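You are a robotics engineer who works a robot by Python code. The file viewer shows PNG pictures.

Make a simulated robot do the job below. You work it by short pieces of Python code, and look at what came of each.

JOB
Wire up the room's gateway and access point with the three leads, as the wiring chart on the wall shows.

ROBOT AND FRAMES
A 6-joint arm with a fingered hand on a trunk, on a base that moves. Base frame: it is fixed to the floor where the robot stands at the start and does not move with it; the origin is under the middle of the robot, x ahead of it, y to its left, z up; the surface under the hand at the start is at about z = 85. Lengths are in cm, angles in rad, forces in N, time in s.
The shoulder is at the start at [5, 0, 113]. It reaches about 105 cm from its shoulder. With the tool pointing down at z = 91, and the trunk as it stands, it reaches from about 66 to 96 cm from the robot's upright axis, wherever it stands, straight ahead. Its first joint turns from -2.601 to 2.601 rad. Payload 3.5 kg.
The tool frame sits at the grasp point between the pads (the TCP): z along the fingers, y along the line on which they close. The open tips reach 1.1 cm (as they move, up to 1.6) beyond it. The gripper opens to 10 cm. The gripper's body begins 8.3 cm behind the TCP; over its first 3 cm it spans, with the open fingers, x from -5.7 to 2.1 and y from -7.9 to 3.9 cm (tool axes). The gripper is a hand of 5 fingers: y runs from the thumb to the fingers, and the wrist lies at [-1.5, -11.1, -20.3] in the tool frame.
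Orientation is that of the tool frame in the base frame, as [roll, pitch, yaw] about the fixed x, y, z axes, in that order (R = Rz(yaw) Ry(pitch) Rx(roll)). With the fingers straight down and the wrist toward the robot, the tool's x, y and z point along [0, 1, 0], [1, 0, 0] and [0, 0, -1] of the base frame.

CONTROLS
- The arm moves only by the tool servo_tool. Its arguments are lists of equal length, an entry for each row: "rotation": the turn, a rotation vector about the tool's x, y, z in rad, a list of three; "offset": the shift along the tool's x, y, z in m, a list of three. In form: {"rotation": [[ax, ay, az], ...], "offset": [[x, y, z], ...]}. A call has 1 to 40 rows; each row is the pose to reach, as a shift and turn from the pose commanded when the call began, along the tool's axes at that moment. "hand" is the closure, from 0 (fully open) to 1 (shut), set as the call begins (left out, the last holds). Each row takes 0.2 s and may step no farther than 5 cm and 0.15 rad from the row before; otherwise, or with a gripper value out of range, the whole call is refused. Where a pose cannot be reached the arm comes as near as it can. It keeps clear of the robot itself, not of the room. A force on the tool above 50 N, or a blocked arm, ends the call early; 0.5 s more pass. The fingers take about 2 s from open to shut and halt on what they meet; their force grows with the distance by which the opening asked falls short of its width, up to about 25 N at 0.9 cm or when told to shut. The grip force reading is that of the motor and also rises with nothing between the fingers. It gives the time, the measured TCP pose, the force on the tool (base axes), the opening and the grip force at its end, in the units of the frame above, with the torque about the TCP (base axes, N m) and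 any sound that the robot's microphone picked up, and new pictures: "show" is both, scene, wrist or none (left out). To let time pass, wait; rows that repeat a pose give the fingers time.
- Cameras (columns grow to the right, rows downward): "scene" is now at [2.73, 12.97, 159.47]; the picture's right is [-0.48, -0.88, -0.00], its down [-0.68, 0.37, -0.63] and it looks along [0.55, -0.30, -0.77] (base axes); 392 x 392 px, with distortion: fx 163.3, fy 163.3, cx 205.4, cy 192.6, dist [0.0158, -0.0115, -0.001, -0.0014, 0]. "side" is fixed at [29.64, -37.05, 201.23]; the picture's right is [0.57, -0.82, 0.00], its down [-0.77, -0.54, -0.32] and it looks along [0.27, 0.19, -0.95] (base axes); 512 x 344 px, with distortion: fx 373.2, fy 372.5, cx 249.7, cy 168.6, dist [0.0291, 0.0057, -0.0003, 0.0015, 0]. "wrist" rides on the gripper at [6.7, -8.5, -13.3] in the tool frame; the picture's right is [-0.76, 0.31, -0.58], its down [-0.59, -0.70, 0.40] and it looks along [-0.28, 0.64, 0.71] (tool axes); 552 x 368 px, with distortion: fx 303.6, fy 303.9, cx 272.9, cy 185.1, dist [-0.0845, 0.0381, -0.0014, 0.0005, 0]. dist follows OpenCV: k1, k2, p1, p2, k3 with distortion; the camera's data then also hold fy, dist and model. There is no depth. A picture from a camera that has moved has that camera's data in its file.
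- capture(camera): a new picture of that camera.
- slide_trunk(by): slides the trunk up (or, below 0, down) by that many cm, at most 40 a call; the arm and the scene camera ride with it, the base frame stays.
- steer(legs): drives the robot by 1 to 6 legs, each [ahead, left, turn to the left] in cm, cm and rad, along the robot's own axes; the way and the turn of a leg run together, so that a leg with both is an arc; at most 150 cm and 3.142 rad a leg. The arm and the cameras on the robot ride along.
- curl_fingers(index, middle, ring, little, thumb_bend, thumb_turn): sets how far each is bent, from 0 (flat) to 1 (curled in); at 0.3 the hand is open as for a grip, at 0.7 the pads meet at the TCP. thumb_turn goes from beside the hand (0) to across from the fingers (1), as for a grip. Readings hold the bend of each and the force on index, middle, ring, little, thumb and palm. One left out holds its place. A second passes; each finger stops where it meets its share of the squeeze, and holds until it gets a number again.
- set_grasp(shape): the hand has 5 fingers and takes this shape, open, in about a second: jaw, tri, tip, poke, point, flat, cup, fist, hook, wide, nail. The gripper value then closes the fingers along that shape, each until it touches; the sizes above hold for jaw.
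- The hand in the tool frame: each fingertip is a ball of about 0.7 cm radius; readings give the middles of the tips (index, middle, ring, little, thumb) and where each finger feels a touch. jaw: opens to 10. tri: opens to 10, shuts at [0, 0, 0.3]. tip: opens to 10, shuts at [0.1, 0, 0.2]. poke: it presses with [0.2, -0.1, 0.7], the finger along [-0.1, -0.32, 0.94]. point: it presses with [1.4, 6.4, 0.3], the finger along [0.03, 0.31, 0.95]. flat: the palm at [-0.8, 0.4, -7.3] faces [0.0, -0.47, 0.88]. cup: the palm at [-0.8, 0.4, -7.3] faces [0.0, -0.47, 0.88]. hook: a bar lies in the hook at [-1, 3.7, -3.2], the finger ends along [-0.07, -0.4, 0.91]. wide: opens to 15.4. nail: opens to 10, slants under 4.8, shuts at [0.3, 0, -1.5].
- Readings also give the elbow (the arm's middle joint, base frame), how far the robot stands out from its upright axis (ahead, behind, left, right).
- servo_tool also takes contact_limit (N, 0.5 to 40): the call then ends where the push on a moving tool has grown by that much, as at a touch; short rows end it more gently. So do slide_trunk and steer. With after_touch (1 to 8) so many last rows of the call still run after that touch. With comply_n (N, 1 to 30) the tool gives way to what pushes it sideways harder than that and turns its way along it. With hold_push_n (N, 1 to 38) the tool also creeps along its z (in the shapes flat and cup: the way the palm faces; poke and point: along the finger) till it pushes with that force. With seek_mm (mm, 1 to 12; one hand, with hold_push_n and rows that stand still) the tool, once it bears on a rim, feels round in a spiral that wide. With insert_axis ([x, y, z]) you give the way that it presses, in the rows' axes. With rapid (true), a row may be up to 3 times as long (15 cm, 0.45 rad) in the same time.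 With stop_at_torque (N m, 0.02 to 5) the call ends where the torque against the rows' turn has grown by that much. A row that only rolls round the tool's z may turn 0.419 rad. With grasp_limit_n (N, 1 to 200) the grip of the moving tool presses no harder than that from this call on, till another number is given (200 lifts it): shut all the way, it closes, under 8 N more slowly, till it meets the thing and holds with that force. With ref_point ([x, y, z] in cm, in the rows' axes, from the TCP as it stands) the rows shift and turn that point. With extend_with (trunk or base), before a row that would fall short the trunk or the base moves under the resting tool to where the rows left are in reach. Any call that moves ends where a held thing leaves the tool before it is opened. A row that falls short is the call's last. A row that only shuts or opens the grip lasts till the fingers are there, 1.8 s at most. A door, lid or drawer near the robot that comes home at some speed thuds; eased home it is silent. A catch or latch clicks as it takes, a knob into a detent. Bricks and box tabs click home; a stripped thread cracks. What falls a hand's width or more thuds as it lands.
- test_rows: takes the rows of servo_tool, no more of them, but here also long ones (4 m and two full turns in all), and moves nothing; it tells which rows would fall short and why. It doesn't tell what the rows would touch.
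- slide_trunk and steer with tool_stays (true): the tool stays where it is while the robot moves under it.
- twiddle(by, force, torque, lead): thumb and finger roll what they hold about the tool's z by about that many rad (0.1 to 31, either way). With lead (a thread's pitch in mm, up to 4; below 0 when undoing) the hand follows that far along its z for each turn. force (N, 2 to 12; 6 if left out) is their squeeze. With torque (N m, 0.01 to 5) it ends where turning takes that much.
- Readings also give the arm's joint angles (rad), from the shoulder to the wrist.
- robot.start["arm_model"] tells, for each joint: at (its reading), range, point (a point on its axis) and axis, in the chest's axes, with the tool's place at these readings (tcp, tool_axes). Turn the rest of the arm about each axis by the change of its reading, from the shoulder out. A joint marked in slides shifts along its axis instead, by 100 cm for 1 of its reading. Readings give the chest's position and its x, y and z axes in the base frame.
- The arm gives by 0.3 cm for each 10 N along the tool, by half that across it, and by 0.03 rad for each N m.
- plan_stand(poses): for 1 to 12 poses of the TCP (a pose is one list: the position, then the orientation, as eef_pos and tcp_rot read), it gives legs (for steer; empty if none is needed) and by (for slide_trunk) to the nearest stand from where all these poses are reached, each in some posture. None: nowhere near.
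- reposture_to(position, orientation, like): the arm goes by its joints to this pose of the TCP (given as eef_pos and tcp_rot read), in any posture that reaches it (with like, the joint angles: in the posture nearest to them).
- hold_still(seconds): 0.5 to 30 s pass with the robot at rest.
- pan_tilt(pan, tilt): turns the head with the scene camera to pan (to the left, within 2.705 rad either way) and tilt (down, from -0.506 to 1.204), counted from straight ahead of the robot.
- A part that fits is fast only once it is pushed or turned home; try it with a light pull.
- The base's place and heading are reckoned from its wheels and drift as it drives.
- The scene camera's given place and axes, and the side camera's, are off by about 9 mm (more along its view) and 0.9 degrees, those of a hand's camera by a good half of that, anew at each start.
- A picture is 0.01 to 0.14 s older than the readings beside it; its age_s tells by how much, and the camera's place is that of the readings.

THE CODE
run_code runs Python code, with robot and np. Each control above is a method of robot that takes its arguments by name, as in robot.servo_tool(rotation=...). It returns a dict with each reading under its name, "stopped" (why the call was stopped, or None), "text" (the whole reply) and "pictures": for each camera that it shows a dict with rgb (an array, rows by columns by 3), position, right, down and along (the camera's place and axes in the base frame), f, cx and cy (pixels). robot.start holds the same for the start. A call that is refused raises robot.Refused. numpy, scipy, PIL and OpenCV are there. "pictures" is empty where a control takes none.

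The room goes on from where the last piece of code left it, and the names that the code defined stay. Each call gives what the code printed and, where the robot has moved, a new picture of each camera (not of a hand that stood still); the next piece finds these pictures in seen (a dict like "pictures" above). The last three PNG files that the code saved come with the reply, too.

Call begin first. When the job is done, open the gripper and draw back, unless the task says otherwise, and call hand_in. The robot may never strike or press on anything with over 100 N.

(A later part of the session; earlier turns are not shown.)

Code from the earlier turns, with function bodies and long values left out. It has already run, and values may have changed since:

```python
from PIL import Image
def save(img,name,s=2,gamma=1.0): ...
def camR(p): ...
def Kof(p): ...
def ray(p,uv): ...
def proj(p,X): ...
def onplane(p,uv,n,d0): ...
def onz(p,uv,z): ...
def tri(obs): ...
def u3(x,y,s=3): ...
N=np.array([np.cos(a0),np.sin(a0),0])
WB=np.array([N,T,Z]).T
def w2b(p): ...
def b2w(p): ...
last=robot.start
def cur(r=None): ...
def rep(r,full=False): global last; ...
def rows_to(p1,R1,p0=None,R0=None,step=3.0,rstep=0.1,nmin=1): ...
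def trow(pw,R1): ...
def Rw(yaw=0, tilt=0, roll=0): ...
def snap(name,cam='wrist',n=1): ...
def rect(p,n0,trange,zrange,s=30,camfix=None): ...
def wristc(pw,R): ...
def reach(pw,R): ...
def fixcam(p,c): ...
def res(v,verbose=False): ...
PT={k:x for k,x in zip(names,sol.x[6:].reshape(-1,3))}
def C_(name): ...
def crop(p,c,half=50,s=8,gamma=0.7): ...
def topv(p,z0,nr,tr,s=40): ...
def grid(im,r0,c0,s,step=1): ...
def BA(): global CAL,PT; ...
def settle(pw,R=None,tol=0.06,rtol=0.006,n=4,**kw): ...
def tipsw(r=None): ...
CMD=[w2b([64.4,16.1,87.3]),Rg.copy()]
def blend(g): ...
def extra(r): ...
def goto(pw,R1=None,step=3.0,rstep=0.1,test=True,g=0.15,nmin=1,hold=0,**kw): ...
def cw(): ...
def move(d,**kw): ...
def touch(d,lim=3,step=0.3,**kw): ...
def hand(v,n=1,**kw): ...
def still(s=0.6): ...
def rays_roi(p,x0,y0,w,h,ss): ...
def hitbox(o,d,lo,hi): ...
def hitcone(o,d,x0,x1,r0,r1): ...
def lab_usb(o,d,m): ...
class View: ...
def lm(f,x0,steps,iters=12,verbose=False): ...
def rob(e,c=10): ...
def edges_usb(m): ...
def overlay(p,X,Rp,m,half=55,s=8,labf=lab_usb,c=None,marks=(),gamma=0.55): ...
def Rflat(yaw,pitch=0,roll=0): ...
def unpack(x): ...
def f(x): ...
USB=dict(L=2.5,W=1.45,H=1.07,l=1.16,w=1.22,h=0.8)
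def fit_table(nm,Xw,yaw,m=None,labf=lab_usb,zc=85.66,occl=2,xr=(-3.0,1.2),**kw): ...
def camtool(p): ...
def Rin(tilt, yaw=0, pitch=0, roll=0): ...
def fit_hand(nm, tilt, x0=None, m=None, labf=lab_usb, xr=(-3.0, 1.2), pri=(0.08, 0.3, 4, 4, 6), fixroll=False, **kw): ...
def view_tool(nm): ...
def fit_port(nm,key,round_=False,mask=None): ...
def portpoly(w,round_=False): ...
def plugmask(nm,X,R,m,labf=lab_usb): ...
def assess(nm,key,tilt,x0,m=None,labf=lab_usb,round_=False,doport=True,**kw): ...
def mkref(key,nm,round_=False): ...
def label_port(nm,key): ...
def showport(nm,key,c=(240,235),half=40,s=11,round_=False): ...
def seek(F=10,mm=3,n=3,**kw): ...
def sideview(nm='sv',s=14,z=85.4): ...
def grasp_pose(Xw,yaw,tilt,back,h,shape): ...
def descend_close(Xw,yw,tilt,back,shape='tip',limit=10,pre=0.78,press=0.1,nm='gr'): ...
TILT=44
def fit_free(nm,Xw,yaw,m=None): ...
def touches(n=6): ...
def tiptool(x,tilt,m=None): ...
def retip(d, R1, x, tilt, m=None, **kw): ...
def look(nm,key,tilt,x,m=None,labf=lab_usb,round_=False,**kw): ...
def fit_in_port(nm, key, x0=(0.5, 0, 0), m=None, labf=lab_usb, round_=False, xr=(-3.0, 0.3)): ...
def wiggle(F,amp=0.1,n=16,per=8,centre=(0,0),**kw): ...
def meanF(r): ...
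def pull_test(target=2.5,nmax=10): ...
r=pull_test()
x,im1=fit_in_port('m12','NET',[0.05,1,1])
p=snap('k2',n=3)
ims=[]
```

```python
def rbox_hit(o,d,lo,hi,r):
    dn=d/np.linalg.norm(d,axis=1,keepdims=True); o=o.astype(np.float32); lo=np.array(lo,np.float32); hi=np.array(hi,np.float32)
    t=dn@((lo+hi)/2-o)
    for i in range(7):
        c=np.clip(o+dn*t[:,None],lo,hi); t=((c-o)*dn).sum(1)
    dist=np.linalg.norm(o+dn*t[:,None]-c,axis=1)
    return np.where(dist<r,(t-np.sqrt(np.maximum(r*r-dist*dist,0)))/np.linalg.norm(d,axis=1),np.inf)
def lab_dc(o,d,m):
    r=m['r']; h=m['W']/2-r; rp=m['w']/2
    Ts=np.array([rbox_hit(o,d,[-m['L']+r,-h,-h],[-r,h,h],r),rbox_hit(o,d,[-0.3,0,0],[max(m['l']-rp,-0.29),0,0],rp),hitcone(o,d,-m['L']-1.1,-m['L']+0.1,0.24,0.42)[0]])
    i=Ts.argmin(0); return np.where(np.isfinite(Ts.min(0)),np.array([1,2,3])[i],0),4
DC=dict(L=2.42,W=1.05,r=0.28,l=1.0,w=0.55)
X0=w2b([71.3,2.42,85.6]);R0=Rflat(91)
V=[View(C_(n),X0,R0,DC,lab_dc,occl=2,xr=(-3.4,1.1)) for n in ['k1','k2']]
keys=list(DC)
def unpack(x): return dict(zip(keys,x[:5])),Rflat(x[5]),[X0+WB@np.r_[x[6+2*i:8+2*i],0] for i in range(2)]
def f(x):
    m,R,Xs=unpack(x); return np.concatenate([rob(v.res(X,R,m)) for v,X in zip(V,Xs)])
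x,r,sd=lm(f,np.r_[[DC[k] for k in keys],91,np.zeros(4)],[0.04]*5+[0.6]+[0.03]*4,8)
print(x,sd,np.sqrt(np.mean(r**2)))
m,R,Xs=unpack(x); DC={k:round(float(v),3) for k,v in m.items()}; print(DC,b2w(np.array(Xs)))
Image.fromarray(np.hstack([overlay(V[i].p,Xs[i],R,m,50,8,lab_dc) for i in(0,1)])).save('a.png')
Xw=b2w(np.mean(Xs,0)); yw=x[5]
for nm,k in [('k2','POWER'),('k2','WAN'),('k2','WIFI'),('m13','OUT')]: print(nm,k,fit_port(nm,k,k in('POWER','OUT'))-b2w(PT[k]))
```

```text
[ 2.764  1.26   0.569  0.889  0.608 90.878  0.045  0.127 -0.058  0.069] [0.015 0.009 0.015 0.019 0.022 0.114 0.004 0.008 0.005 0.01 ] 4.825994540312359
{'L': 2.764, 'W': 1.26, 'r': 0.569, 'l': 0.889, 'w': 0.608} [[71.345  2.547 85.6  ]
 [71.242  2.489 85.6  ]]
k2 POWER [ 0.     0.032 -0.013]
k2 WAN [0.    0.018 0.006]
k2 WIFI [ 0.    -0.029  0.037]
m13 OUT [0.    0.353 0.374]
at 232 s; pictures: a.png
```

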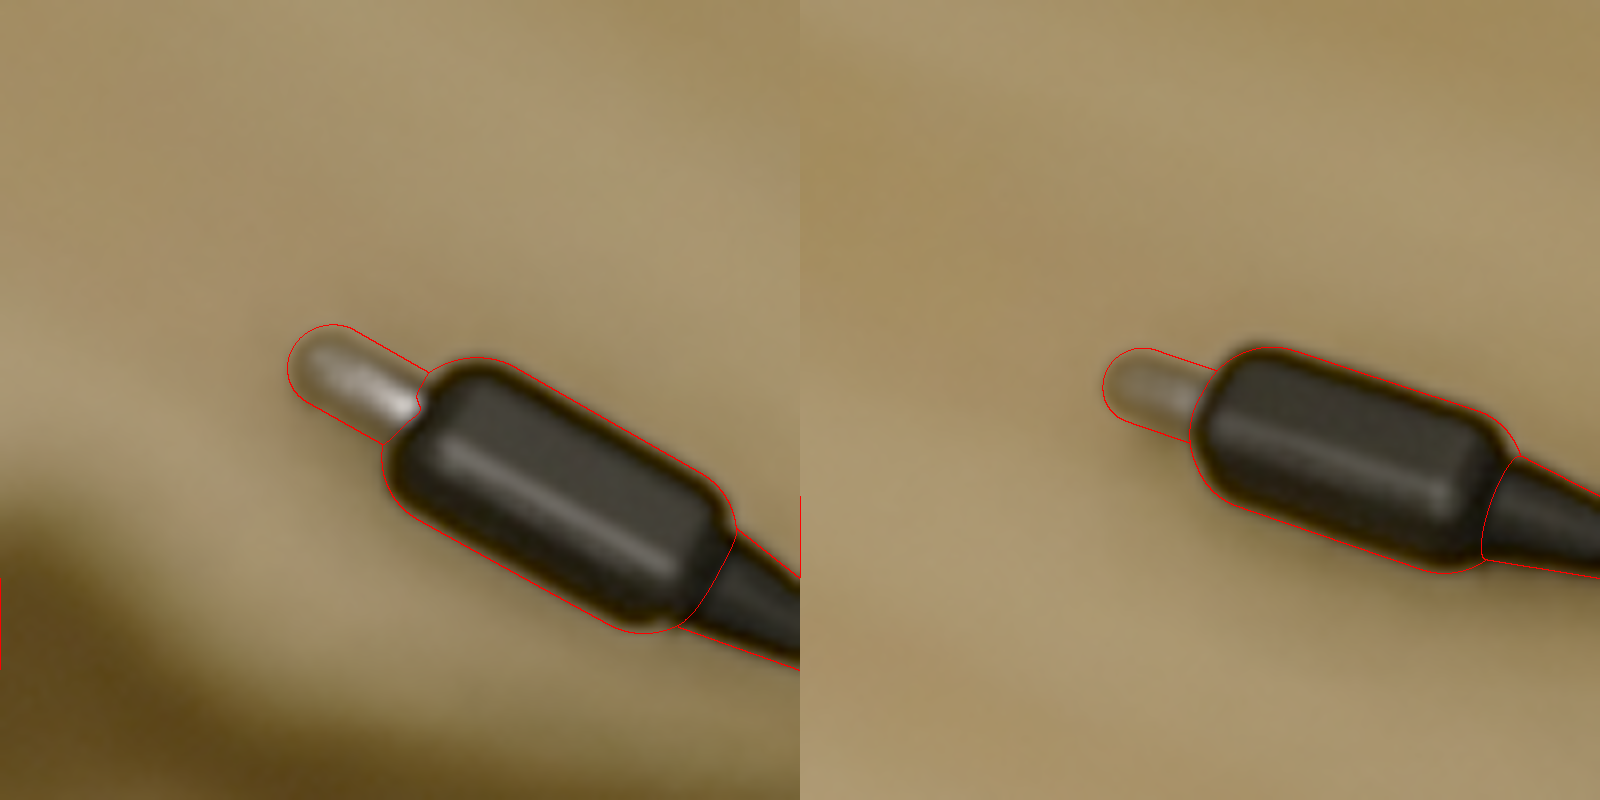

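```python
DC=dict(L=2.48,W=1.08,r=0.32,l=0.98,w=0.57)
dck=dict(m=DC,labf=lab_dc,xr=(-3.2,1.1))
Xw,yw,im0=fit_table('k2',[71.3,2.45],91,zc=85.6,**dck)
pw,R=grasp_pose(Xw,yw,TILT,1.4,3.0,'tip'); goto(pw,R,step=1,hold=1,hand=0.76)
p=snap('k3',n=2)
Xw2,yw2,im1=fit_table('k3',Xw,yw,zc=85.6,**dck)
Xw=(Xw+Xw2)/2; yw=(yw+yw2)/2
Image.fromarray(np.hstack([im0,im1])).save('a.png')
im=descend_close(Xw,yw,TILT,1.4,limit=10,pre=0.82,press=0.12,nm='k4')
Image.fromarray(im).save('b.png')
move([0,0,1.5],step=0.4,hold=2)
p=snap('k5',n=2)
xh,Xh,Rh,im2=fit_hand('k5',TILT,[1.6,0,-0.4,0,0,0],fixroll=True,**dck); Image.fromarray(im2).save('c.png')
```

```text
k2 plug [71.247  2.406 85.6  ] yaw 91.3 rms 5.34
t 233.6 stop None | pw [71.39  0.72 88.13] Fw [-0.1 -0.4 -0.2] open 2.72 grip 0.0 ff [0.1, 0.1, 0.0, 0.1, 0.0, 0.1]
k3 plug [71.388  2.448 85.6  ] yaw 91.6 rms 3.58
t 234.5 stop None | pw [71.53  0.88 87.38] Fw [-0.3 -0.1 -0.5] open 2.72 grip 0.1 ff [0.0, 0.0, 0.0, 0.1, 0.1, 0.0]
t 235.7 stop None | pw [71.53  0.88 87.39] Fw [-1.3  0.3  0.5] open 2.16 grip 0.1 ff [0.0, 0.0, 0.0, 0.0, 0.0, 0.0]
   >> ['mean force: [0.11, -0.01, -0.35]']
t 238.8 stop stopped in row 13: the force on the tool changed by as much as was asked; the commanded pose now lies on the row's line, as far along as the tool got | pw [71.41  0.78 86.17] Fw [0.2 0.2 0.8] open 1.81 grip 0.1 ff [0.0, 0.0, 0.0, 0.0, 0.5, 0.0]
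   >> ['touch: [-, -, -, -, [-0.41, -1.75, 1.22]]']
t 239.7 stop None | pw [71.37  0.76 86.14] Fw [-0.1  0.3  2.4] open 1.87 grip 0.1 ff [0.0, 0.0, 0.0, 0.0, 2.9, 0.0]
   >> ['mean force: [-0.23, 0.37, 2.6]', 'touch: [-, -, -, -, [-0.5, -1.75, 1.13]]']
[[73.08   1.161 85.951]
 [69.682  1.024 85.976]]
t 242.6 stop None | pw [71.43  0.68 86.18] Fw [-0.  -1.2  2.1] open 0.88 grip 7.2 ff [4.6, 0.0, 0.0, 0.0, 6.2, 0.1]
   >> ['mean force: [-0.42, -0.21, 1.89]', 'touch: [[0.11, 1.03, 0.27], -, -, -, [-0.03, -0.43, 0.45]]']
[[0.12, 1.57, 0.33], [-0.77, -1.51, -4.26], [-2.26, -1.88, -5.15], [-3.24, -1.74, -6.0], [0.13, -0.79, 0.33]] [[72.995  1.027 86.039]
 [70.635  0.985 86.024]]
t 243.9 stop None | pw [71.53  0.82 87.49] Fw [ 0.2 -0.  -0.4] open 1.43 grip 4.6 ff [3.5, 0.0, 0.0, 0.0, 3.5, 0.1]
   >> ['mean force: [0.1, 0.02, -0.45]', 'touch: [[0.1, 0.99, 0.28], -, -, -, [0.08, -0.16, 0.28]]']
k5 in hand [ 1.86 -0.13 -0.87  8.47 -5.35  0.  ] sd [0.02 0.04 0.06 1.2  1.6  0.02] rms 4.81 pinch in plug [-1.62 -0.03  0.57] tip [ 2.82  0.01 -0.96]
at 244 s; pictures: scene, wrist, side, a.png, b.png, c.png
```

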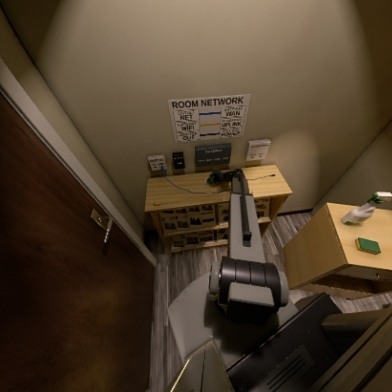

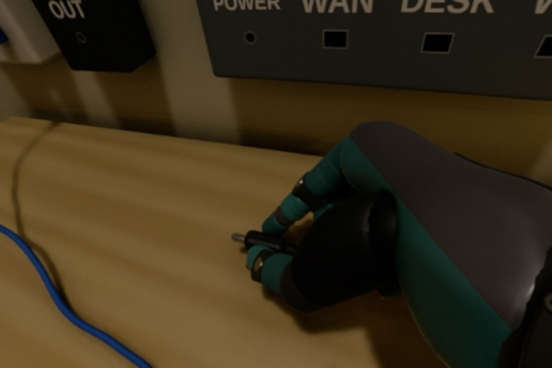

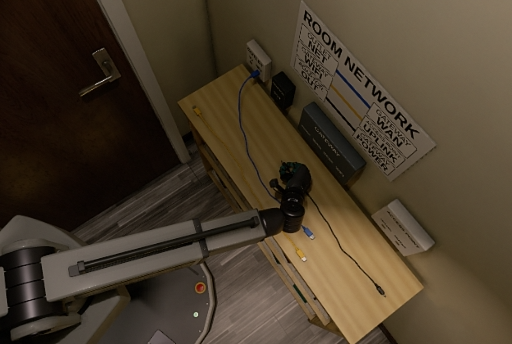

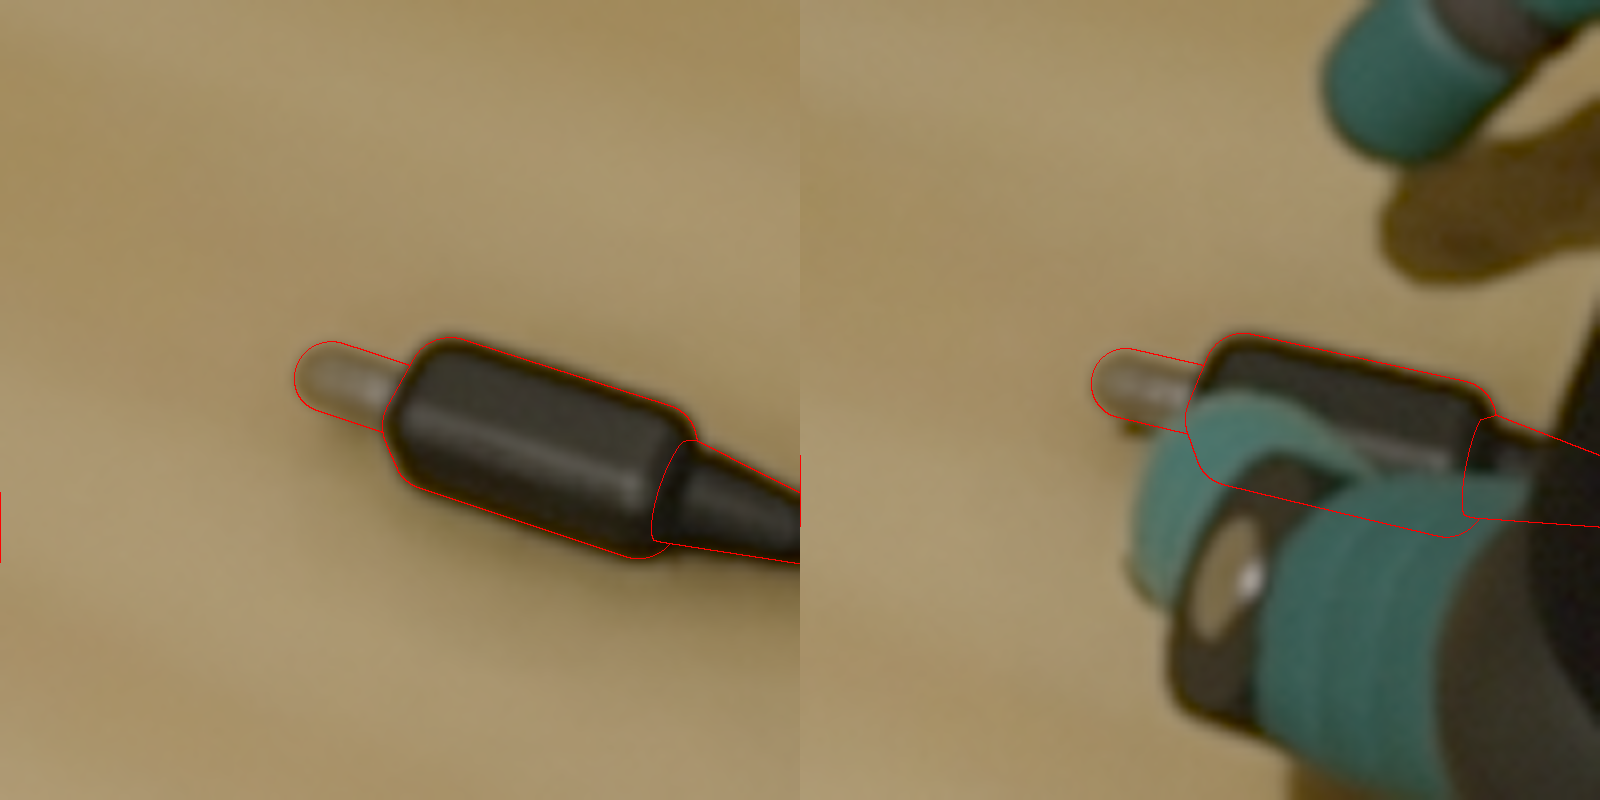

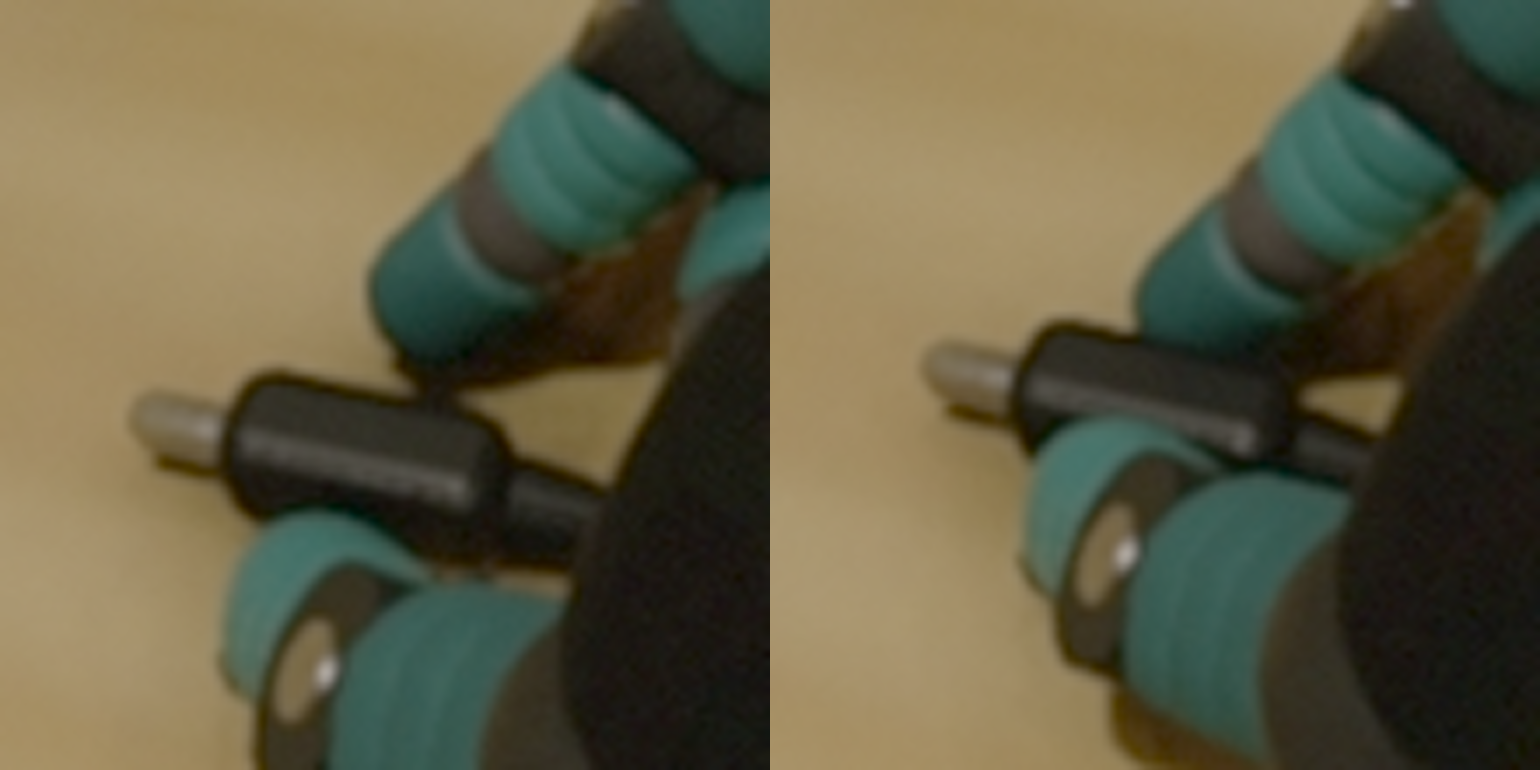

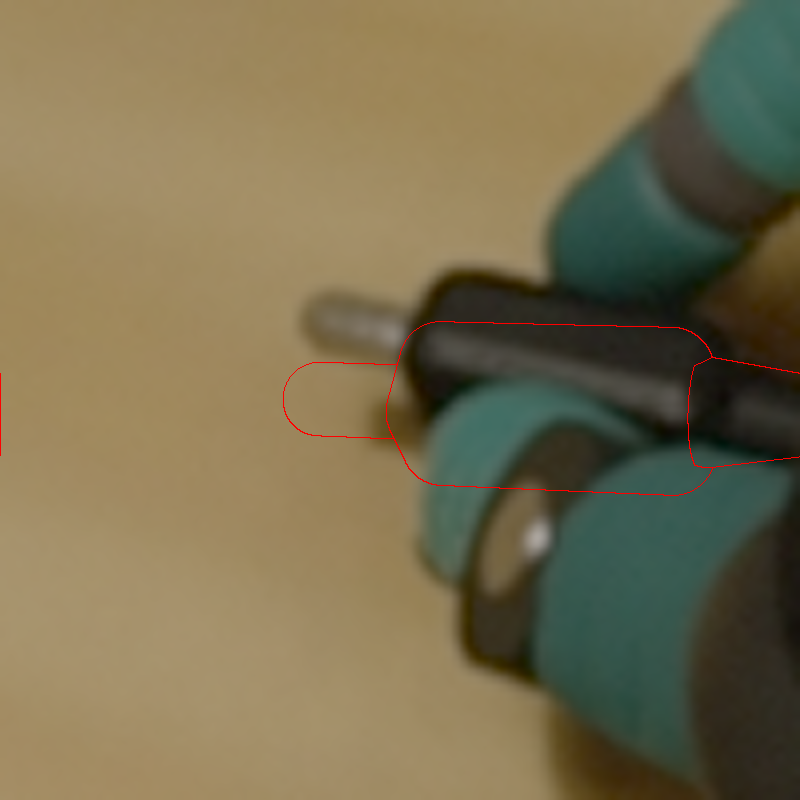

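```python
for nm in ['k4b','k5']:
    xh,Xh,Rh,im2=fit_hand(nm,TILT,[1.65,-0.42,-0.5,0,0,0],fixroll=True,**dck)
Image.fromarray(im2).save('c.png'); print(last['fingertips'])
```

```text
k4b in hand [ 1.79 -0.47 -0.5  -3.53 -2.77  0.  ] sd [0.02 0.03 0.04 0.83 1.2  0.02] rms 4.94 pinch in plug [-1.49 -0.01  0.27] tip [ 2.77 -0.53 -0.54]
k5 in hand [ 1.73 -0.4  -0.38 -0.48 -2.32  0.  ] sd [0.02 0.02 0.03 0.56 0.92 0.02] rms 3.75 pinch in plug [-1.42 -0.    0.17] tip [ 2.71 -0.41 -0.42]
[[0.12, 1.57, 0.33], [-0.76, -1.55, -4.57], [-2.32, -1.8, -5.31], [-3.24, -1.71, -6.08], [0.13, -0.79, 0.33]]
at 244 s; pictures: c.png
```

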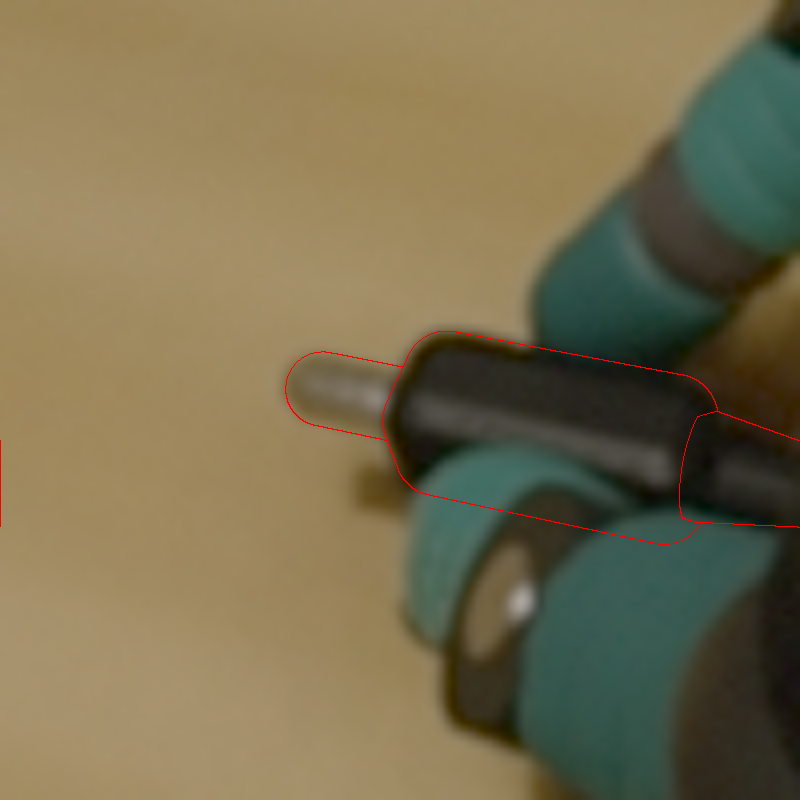

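```python
def pose_for(tipw,x,tilt,m,ypr=(0,0,0)):
    R=Rflat(*ypr)@Rin(tilt,*x[3:]).T; return np.array(tipw)-b2w(R@tiptool(x,tilt,m)),R
def standoffs(key,x,tilt,offs,tag,m=None,labf=lab_usb,round_=False,**kw):
    # returns in-hand pose and the averaged lateral correction that is still to be made
    m=m or USB; w=b2w(PT[key]); errs=[]; ims=[]; xs=[]
    for i,s in enumerate(offs):
        if i==0: pw,R=pose_for(w-[s,0,0],x,tilt,m); goto(pw,R,step=0.5,rstep=0.02,hold=2,g=0.15)
        else: move([offs[i-1]-s,0,0],step=0.2,hold=2,g=0)
        snap(tag+str(i),n=3); x,d,e,im=assess(tag+str(i),key,tilt,x,m,labf,round_,**kw); errs.append(d-[s,0,0]); ims.append(im); xs.append(x)
    errs=np.array(errs); print('errs',errs.round(2).tolist(),'mean',errs.mean(0).round(2))
    return np.mean(xs,0),errs.mean(0),np.hstack(ims[-2:])
move([0,0,2.5],step=0.6)
goto([72.5,9,93],Rw(55,TILT,0),step=0.7,rstep=0.04)
goto([74.0,19.3,96.3],Rw(0,TILT,0),step=0.7,rstep=0.04,hold=2)
p=snap('k6',n=2)
xh,Xh,Rh,im2=fit_hand('k6',TILT,xh,fixroll=True,**dck)
xh,err,im=standoffs('OUT',xh,TILT,[1.5,1.0,0.5],'ko',round_=True,fixroll=True,**dck)
Image.fromarray(im).save('a.png')
```

```text
t 245.6 stop None | pw [71.46  0.87 90.01] Fw [0.6 0.4 0.1] open 1.43 grip 4.7 ff [3.5, 0.0, 0.0, 0.0, 3.5, 0.0]
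   >> ['touch: [[0.08, 1.04, 0.3], -, -, -, [0.15, -0.25, 0.3]]']
t 249.6 stop None | pw [72.54  9.24 93.01] Fw [ 0.3 -1.4  0.2] open 1.43 grip 4.4 ff [3.5, 0.1, 0.0, 0.0, 3.5, 0.1]
   >> ['touch: [[0.07, 0.9, 0.28], -, -, -, [0.09, -0.24, 0.35]]']
t 255.8 stop None | pw [73.98 19.34 96.16] Fw [-0.3 -0.4  0.5] open 1.43 grip 4.6 ff [3.7, 0.1, 0.1, 0.0, 3.4, 0.0]
   >> ['mean force: [-0.01, 0.04, 0.03]', 'touch: [[0.06, 0.99, 0.31], -, -, -, [0.04, -0.26, 0.31]]']
k6 in hand [ 1.79 -0.33 -0.14 -0.23  8.92  0.  ] sd [0.02 0.03 0.05 1.05 1.57 0.03] rms 6.01 pinch in plug [-1.52 -0.02  0.26] tip [ 2.75 -0.34  0.01]
t 259.3 stop None | pw [76.43 19.35 96.3 ] Fw [-0.6  0.1 -0.3] open 0.93 grip 4.2 ff [3.7, 0.1, 0.1, 0.0, 3.6, 0.0]
   >> ['mean force: [0.12, 0.16, -0.21]', 'touch: [[0.13, 1.03, 0.26], -, -, -, [0.16, -0.23, 0.28]]']
ko0 in hand [ 1.8  -0.33  0.03 -1.58 17.59  0.  ] sd [0.02 0.03 0.05 1.15 1.81 0.03] rms 6.07 pinch in plug [-1.46 -0.06  0.29] tip [ 2.74 -0.35  0.33]
port seen-known [0.   0.14 0.21] across 0.02 along -0.25 | tip [79.24 19.01 96.12] target-tip [ 1.34 -0.1  -0.26] ypr [-1.4  8.6 -0.1]
t 263.6 stop None | pw [76.83 19.24 96.2 ] Fw [-1.5 -0.8 -0.1] open 0.93 grip 4.7 ff [3.8, 0.1, 0.0, 0.1, 3.6, 0.1]
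   >> ['mean force: [0.09, -0.29, -0.16]', 'touch: [[0.16, 1.01, 0.24], -, -, -, [0.14, -0.17, 0.31]]']
ko1 in hand [ 1.85 -0.37  0.01 -2.57 19.57  0.  ] sd [0.02 0.04 0.05 1.32 1.99 0.03] rms 6.74 pinch in plug [-1.49 -0.04  0.38] tip [ 2.77 -0.41  0.34]
port seen-known [ 0.   -0.09  0.04] across -0.10 along 0.01 | tip [79.73 18.75 95.99] target-tip [ 0.85  0.06 -0.07] ypr [-2.4 10.6 -0.5]
t 264.7 stop None | pw [77.4  19.29 96.18] Fw [ 0.3 -0.4 -0.5] open 0.94 grip 4.6 ff [3.7, 0.1, 0.1, 0.0, 3.7, 0.1]
   >> ['mean force: [0.04, 0.14, -0.1]', 'touch: [[0.15, 0.94, 0.35], -, -, -, [0.22, -0.27, 0.25]]']
ko2 in hand [ 1.85 -0.38 -0.02 -3.41 18.28  0.  ] sd [0.03 0.04 0.06 1.25 1.93 0.03] rms 7.06 pinch in plug [-1.49 -0.05  0.38] tip [ 2.78 -0.44  0.29]
port seen-known [0.   0.15 0.23] across 0.01 along -0.28 | tip [80.33 18.87 95.96] target-tip [ 0.25  0.04 -0.1 ] ypr [-3.2  9.3 -0.5]
errs [[-0.16, -0.1, -0.26], [-0.15, 0.06, -0.07], [-0.25, 0.04, -0.1]] mean [-0.19  0.   -0.14]
at 265 s; pictures: scene, wrist, side, a.png
```

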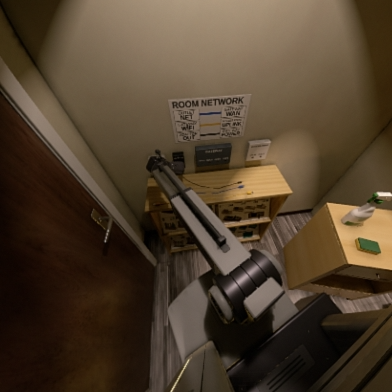

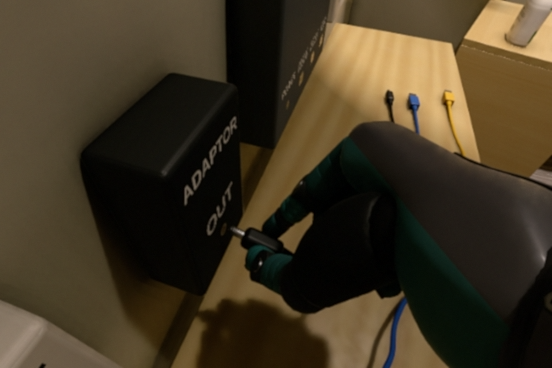

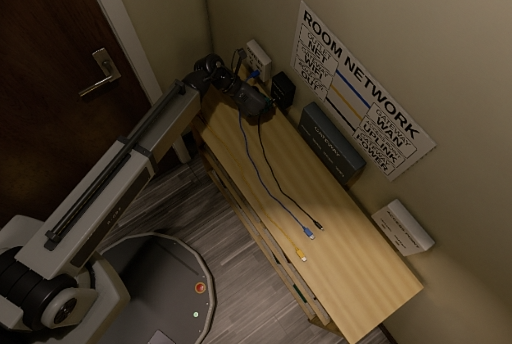

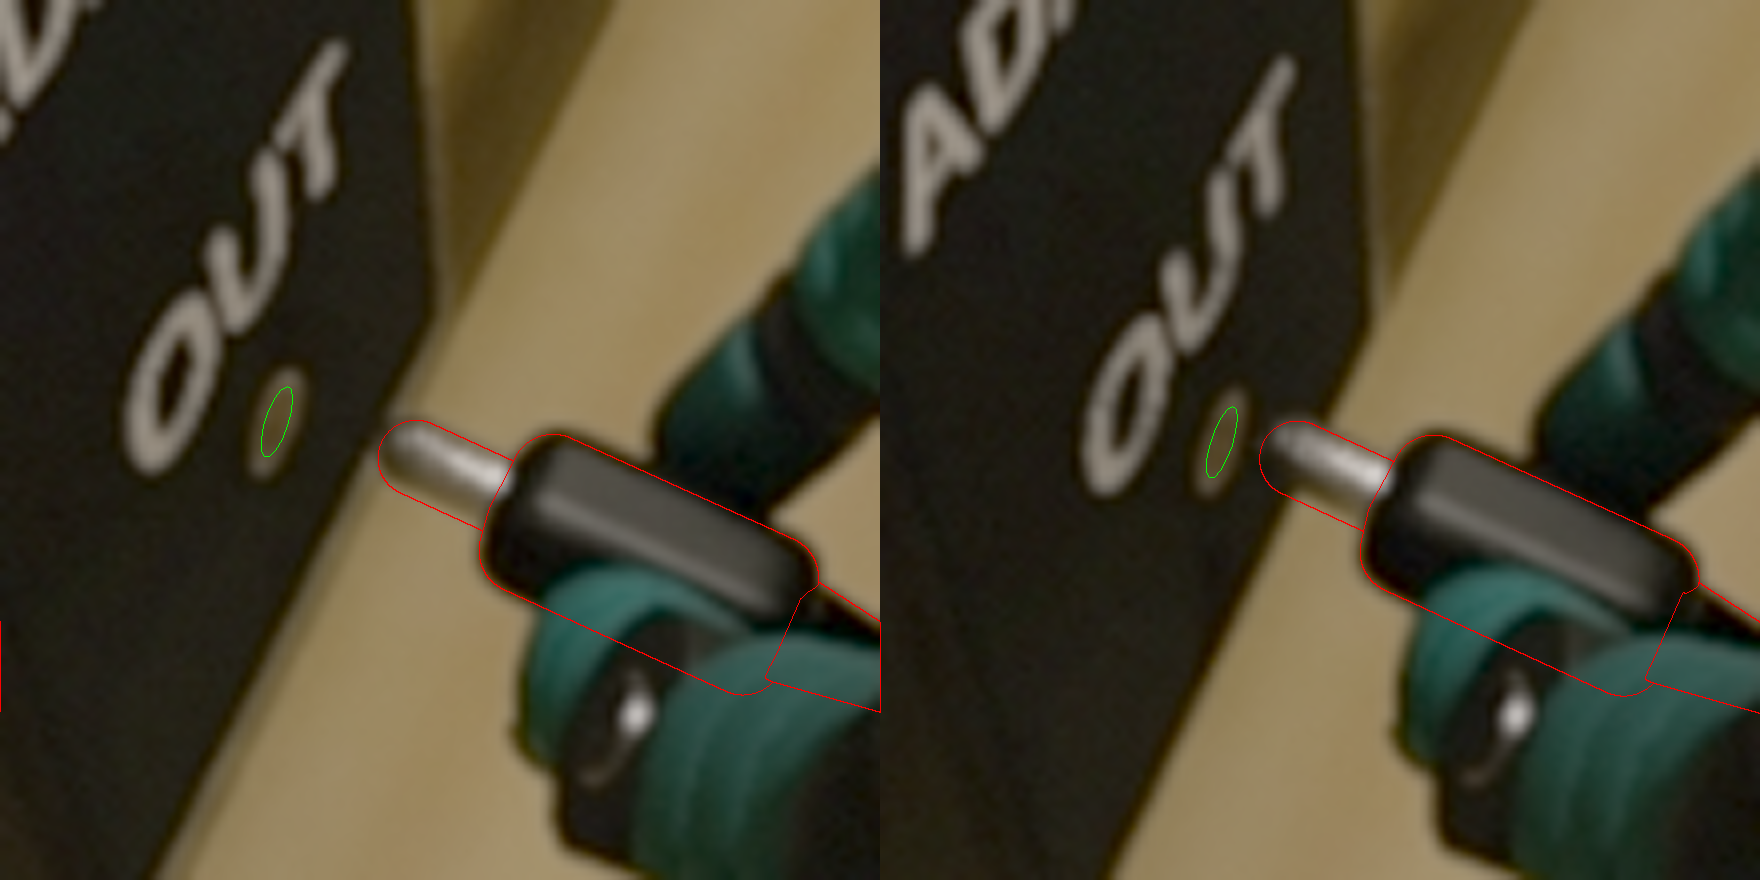

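```python
move([0,0.02,-0.12],g=0,hold=1)
c0=cw().copy()
r=touch([0.75,0,0.03],2,0.06,g=0)
r=still(0.5)
p=snap('ko3',n=3)
xh2,d,e,im2=look('ko3','OUT',TILT,xh,round_=True,fixroll=True,**dck)
Image.fromarray(np.hstack([crop(p,(245,235),45,9,0.5)[0],im2])).save('a.png')
```

```text
t 265.3 stop None | pw [77.54 19.24 96.12] Fw [ 0.9 -0.6  0.1] open 0.94 grip 4.3 ff [3.7, 0.1, 0.0, 0.0, 3.6, 0.0]
   >> ['touch: [[0.1, 1.09, 0.3], -, -, -, [0.22, -0.27, 0.24]]']
t 268.3 stop stopped in row 12: the force on the tool changed by as much as was asked; the commanded pose now lies on the row's line, as far along as the tool got | pw [77.96 19.2  96.11] Fw [-0.9 -0.3 -1.1] open 0.77 grip 5.2 ff [5.1, 0.0, 0.0, 0.0, 4.8, 0.0]
   >> ['touch: [[0.11, 0.84, 0.28], -, -, -, [0.14, -0.27, 0.28]]']
t 268.9 stop None | pw [77.97 19.2  96.1 ] Fw [-1.7  0.7 -0.4] open 0.77 grip 5.1 ff [4.4, 0.0, 0.0, 0.0, 4.1, 0.1]
   >> ['mean force: [-0.76, 0.41, -0.25]', 'touch: [[0.13, 0.85, 0.3], -, -, -, [0.24, -0.3, 0.3]]']
ko3 in hand [ 1.84 -0.37 -0.1  -4.08 15.03  0.  ] sd [0.03 0.05 0.07 1.54 2.41 0.03] rms 7.56 pinch in plug [-1.48 -0.04  0.41] tip [ 2.78 -0.44  0.15]
label port [ 0.   -0.12 -0.12] cc 0.94 | port-tip [-0.09 -0.02 -0.07] port - tip ray on face [ 0.   -0.18 -0.35] ypr [-3.9  6.  -0.7]
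at 269 s; pictures: scene, wrist, side, a.png
```

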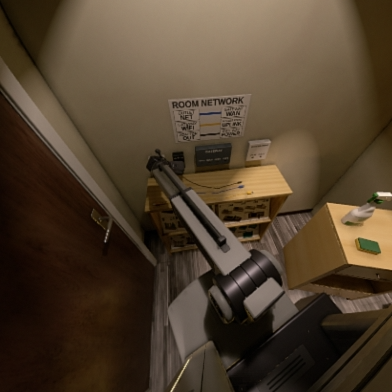

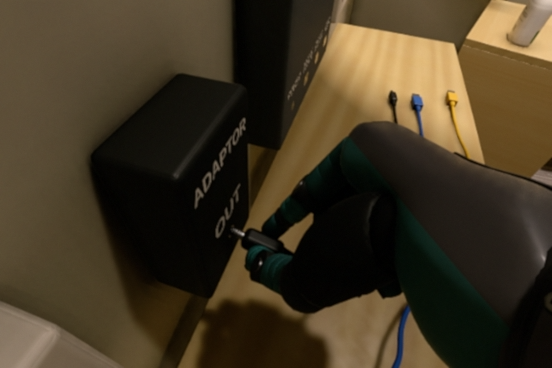

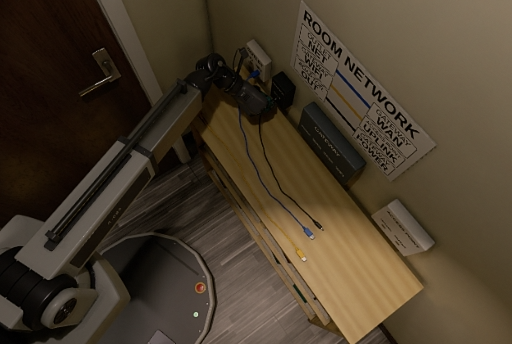

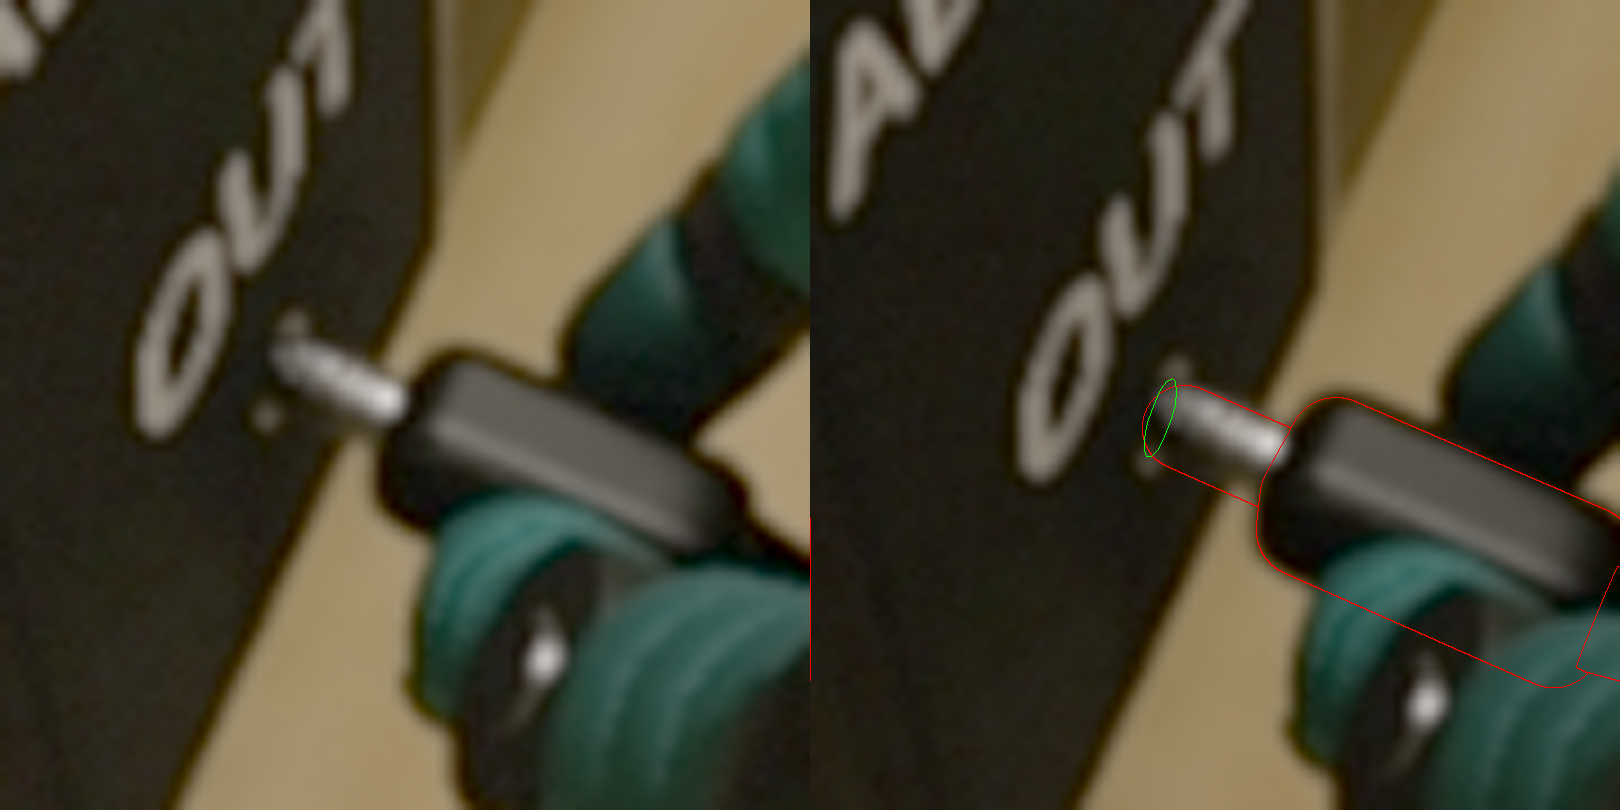

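```python
def probe(key,c0,off,nm,fwd=0.9,back=0.35,lim=2):
    goto([cw()[0]-back,c0[1],c0[2]],step=0.2,g=0,test=False) if False else move([-back,0,0],step=0.2,g=0,test=False)
    r=goto([cw()[0],c0[1]+off[0],c0[2]+off[1]],g=0,hold=2,test=False)
    r=touch([fwd,0,0],lim,0.06,g=0,test=False)
    r=still(0.5); p=snap(nm,n=3); return p
p=probe('OUT',c0,(-0.1,-0.2),'ko4')
xh2,d,e,im2=look('ko4','OUT',TILT,xh2,round_=True,fixroll=True,**dck)
Image.fromarray(np.hstack([crop(p,(245,235),45,9,0.5)[0],im2])).save('a.png')
```

```text
t 269.8 stop None | pw [77.52 19.21 96.24] Fw [-0.9 -0.7  0.8] open 0.74 grip 4.6 ff [4.3, 0.0, 0.0, 0.0, 4.3, 0.0]
   >> ['touch: [[0.18, 0.97, 0.34], -, -, -, [0.23, -0.29, 0.32]]']
t 270.4 stop None | pw [77.62 19.24 96.09] Fw [-0.3 -0.4 -0.4] open 0.75 grip 4.8 ff [4.2, 0.0, 0.1, 0.0, 4.2, 0.0]
   >> ['mean force: [0.18, -0.14, -0.05]', 'touch: [[0.12, 1.06, 0.29], -, -, -, [0.17, -0.18, 0.31]]']
t 273.3 stop stopped in row 12: the force on the tool changed by as much as was asked; the commanded pose now lies on the row's line, as far along as the tool got | pw [78.03 19.36 95.98] Fw [-1.7 -0.4  0.1] open 1.32 grip 5.7 ff [5.2, 0.0, 0.0, 0.1, 4.6, 0.0]
   >> ['touch: [[0.07, 1.07, 0.35], -, -, -, [0.25, -0.24, 0.37]]']
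t 273.8 stop None | pw [78.12 19.17 95.98] Fw [-1.1  0.3 -1. ] open 0.85 grip 4.0 ff [3.8, 0.0, 0.0, 0.0, 3.6, 0.0]
   >> ['mean force: [-1.19, -0.15, -0.71]', 'touch: [[0.1, 1.04, 0.24], -, -, -, [0.2, -0.27, 0.28]]']
ko4 in hand [ 1.83 -0.43 -0.21 -2.17 15.74  0.  ] sd [0.03 0.04 0.06 1.49 2.21 0.03] rms 7.5 pinch in plug [-1.43 -0.04  0.49] tip [ 2.77 -0.47  0.05]
label port [ 0.   -0.05  0.03] cc 0.94 | port-tip [-0.22  0.1   0.25] port - tip ray on face [ 0.   -0.3  -0.44] ypr [-2.   6.7 -0.3]
at 274 s; pictures: scene, wrist, side, a.png
```

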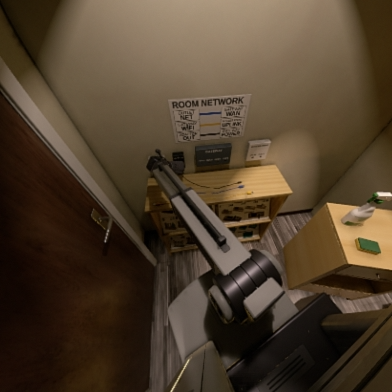

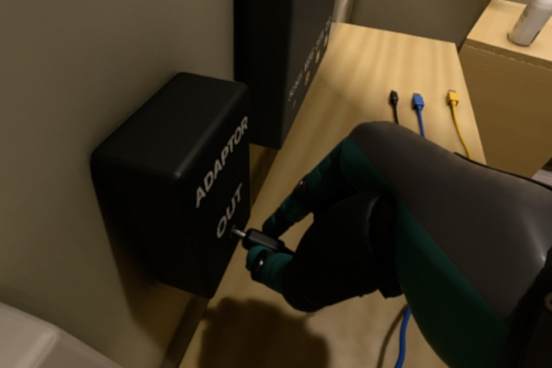

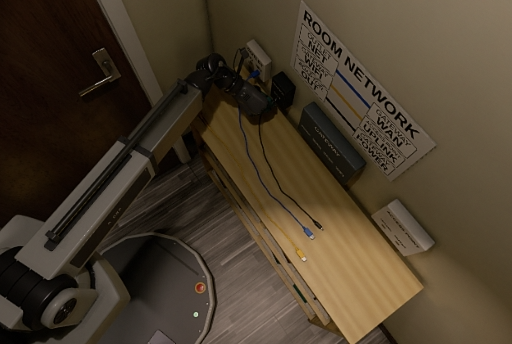

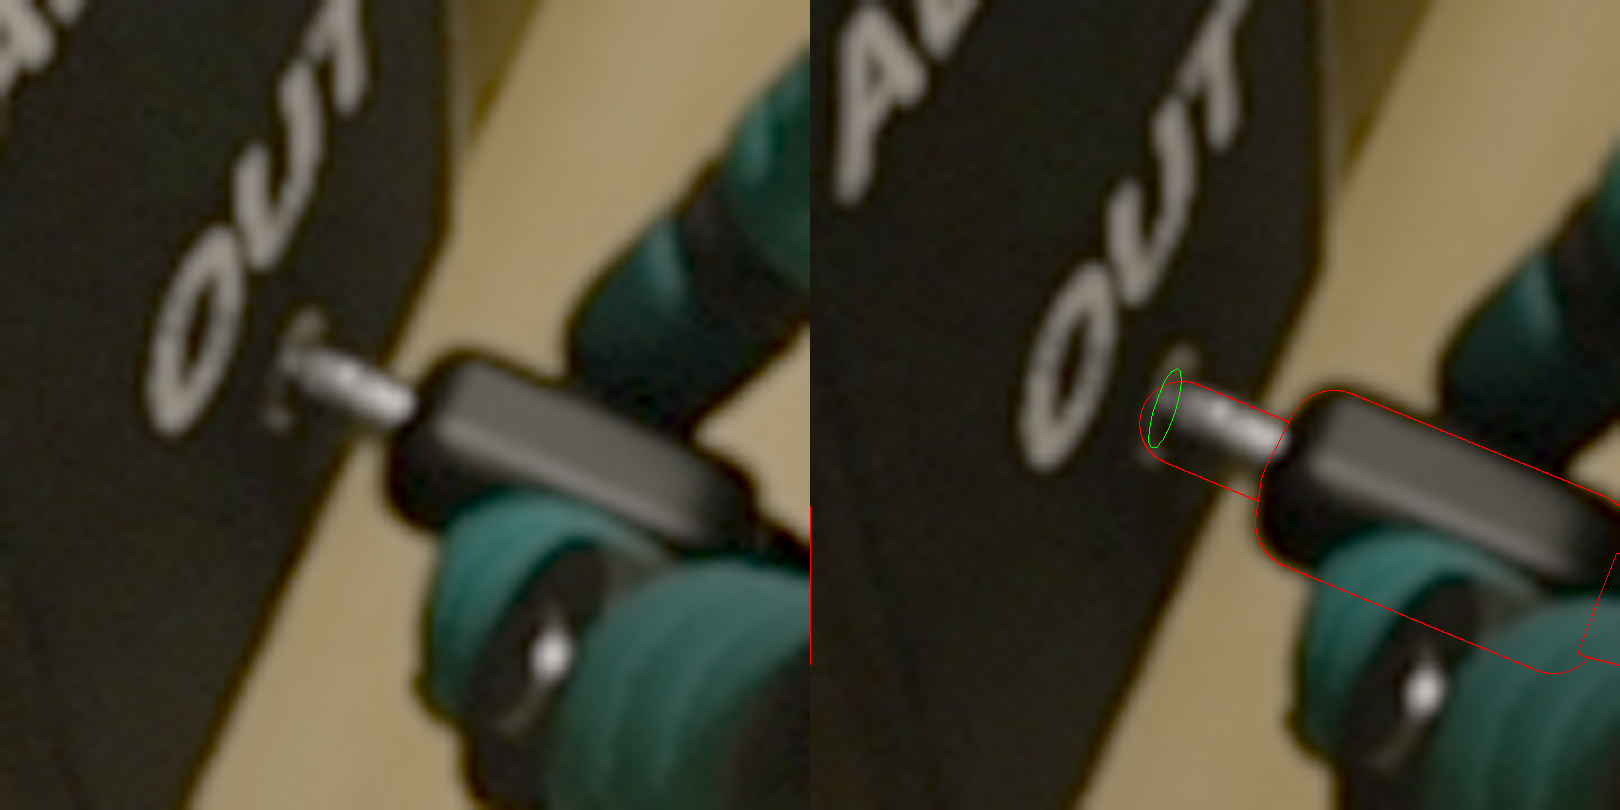

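```python
def pushpath(F,pts,**kw):
    R0=CMD[1]; of=[(R0.T@w2b([0,a,b])/100).tolist() for a,b in pts]; c=cw()+[0,pts[-1][0],pts[-1][1]]
    r=rep(robot.servo_tool(rotation=[[0,0,0]]*len(of),offset=of,hold_push_n=F,insert_axis=(R0.T@N).tolist(),**kw)); extra(r)
    CMD[0]=w2b([b2w(cur()[0])[0]+F*0.02,c[1],c[2]]); return r
r=pushpath(2.5,[(0,0),(0,0)]+[(0,0.35*i/7) for i in range(1,8)]+[(0,0.35)]*3)
p=snap('ko5',n=3)
xh2,d,e,im2=look('ko5','OUT',TILT,xh2,round_=True,fixroll=True,**dck)
Image.fromarray(np.hstack([crop(p,(245,235),45,9,0.5)[0],im2])).save('a.png')
```

```text
t 276.6 stop None | pw [78.27 19.26 96.33] Fw [-1.7 -0.3 -1. ] open 0.83 grip 4.6 ff [4.3, 0.0, 0.0, 0.0, 3.8, 0.0]
   >> ['mean force: [-2.06, 0.04, -0.48]', 'touch: [[0.14, 0.92, 0.24], -, -, -, [0.25, -0.17, 0.34]]']
ko5 in hand [ 1.76 -0.41 -0.26 -1.99 11.8   0.  ] sd [0.03 0.04 0.06 1.49 2.2  0.03] rms 6.72 pinch in plug [-1.37 -0.05  0.42] tip [ 2.72 -0.44 -0.06]
label port [ 0.   -0.2  -0.17] cc 0.94 | port-tip [-0.19 -0.02 -0.04] port - tip ray on face [ 0.   -0.38 -0.65] ypr [-1.9  2.7 -0.3]
at 277 s; pictures: scene, wrist, side, a.png
```

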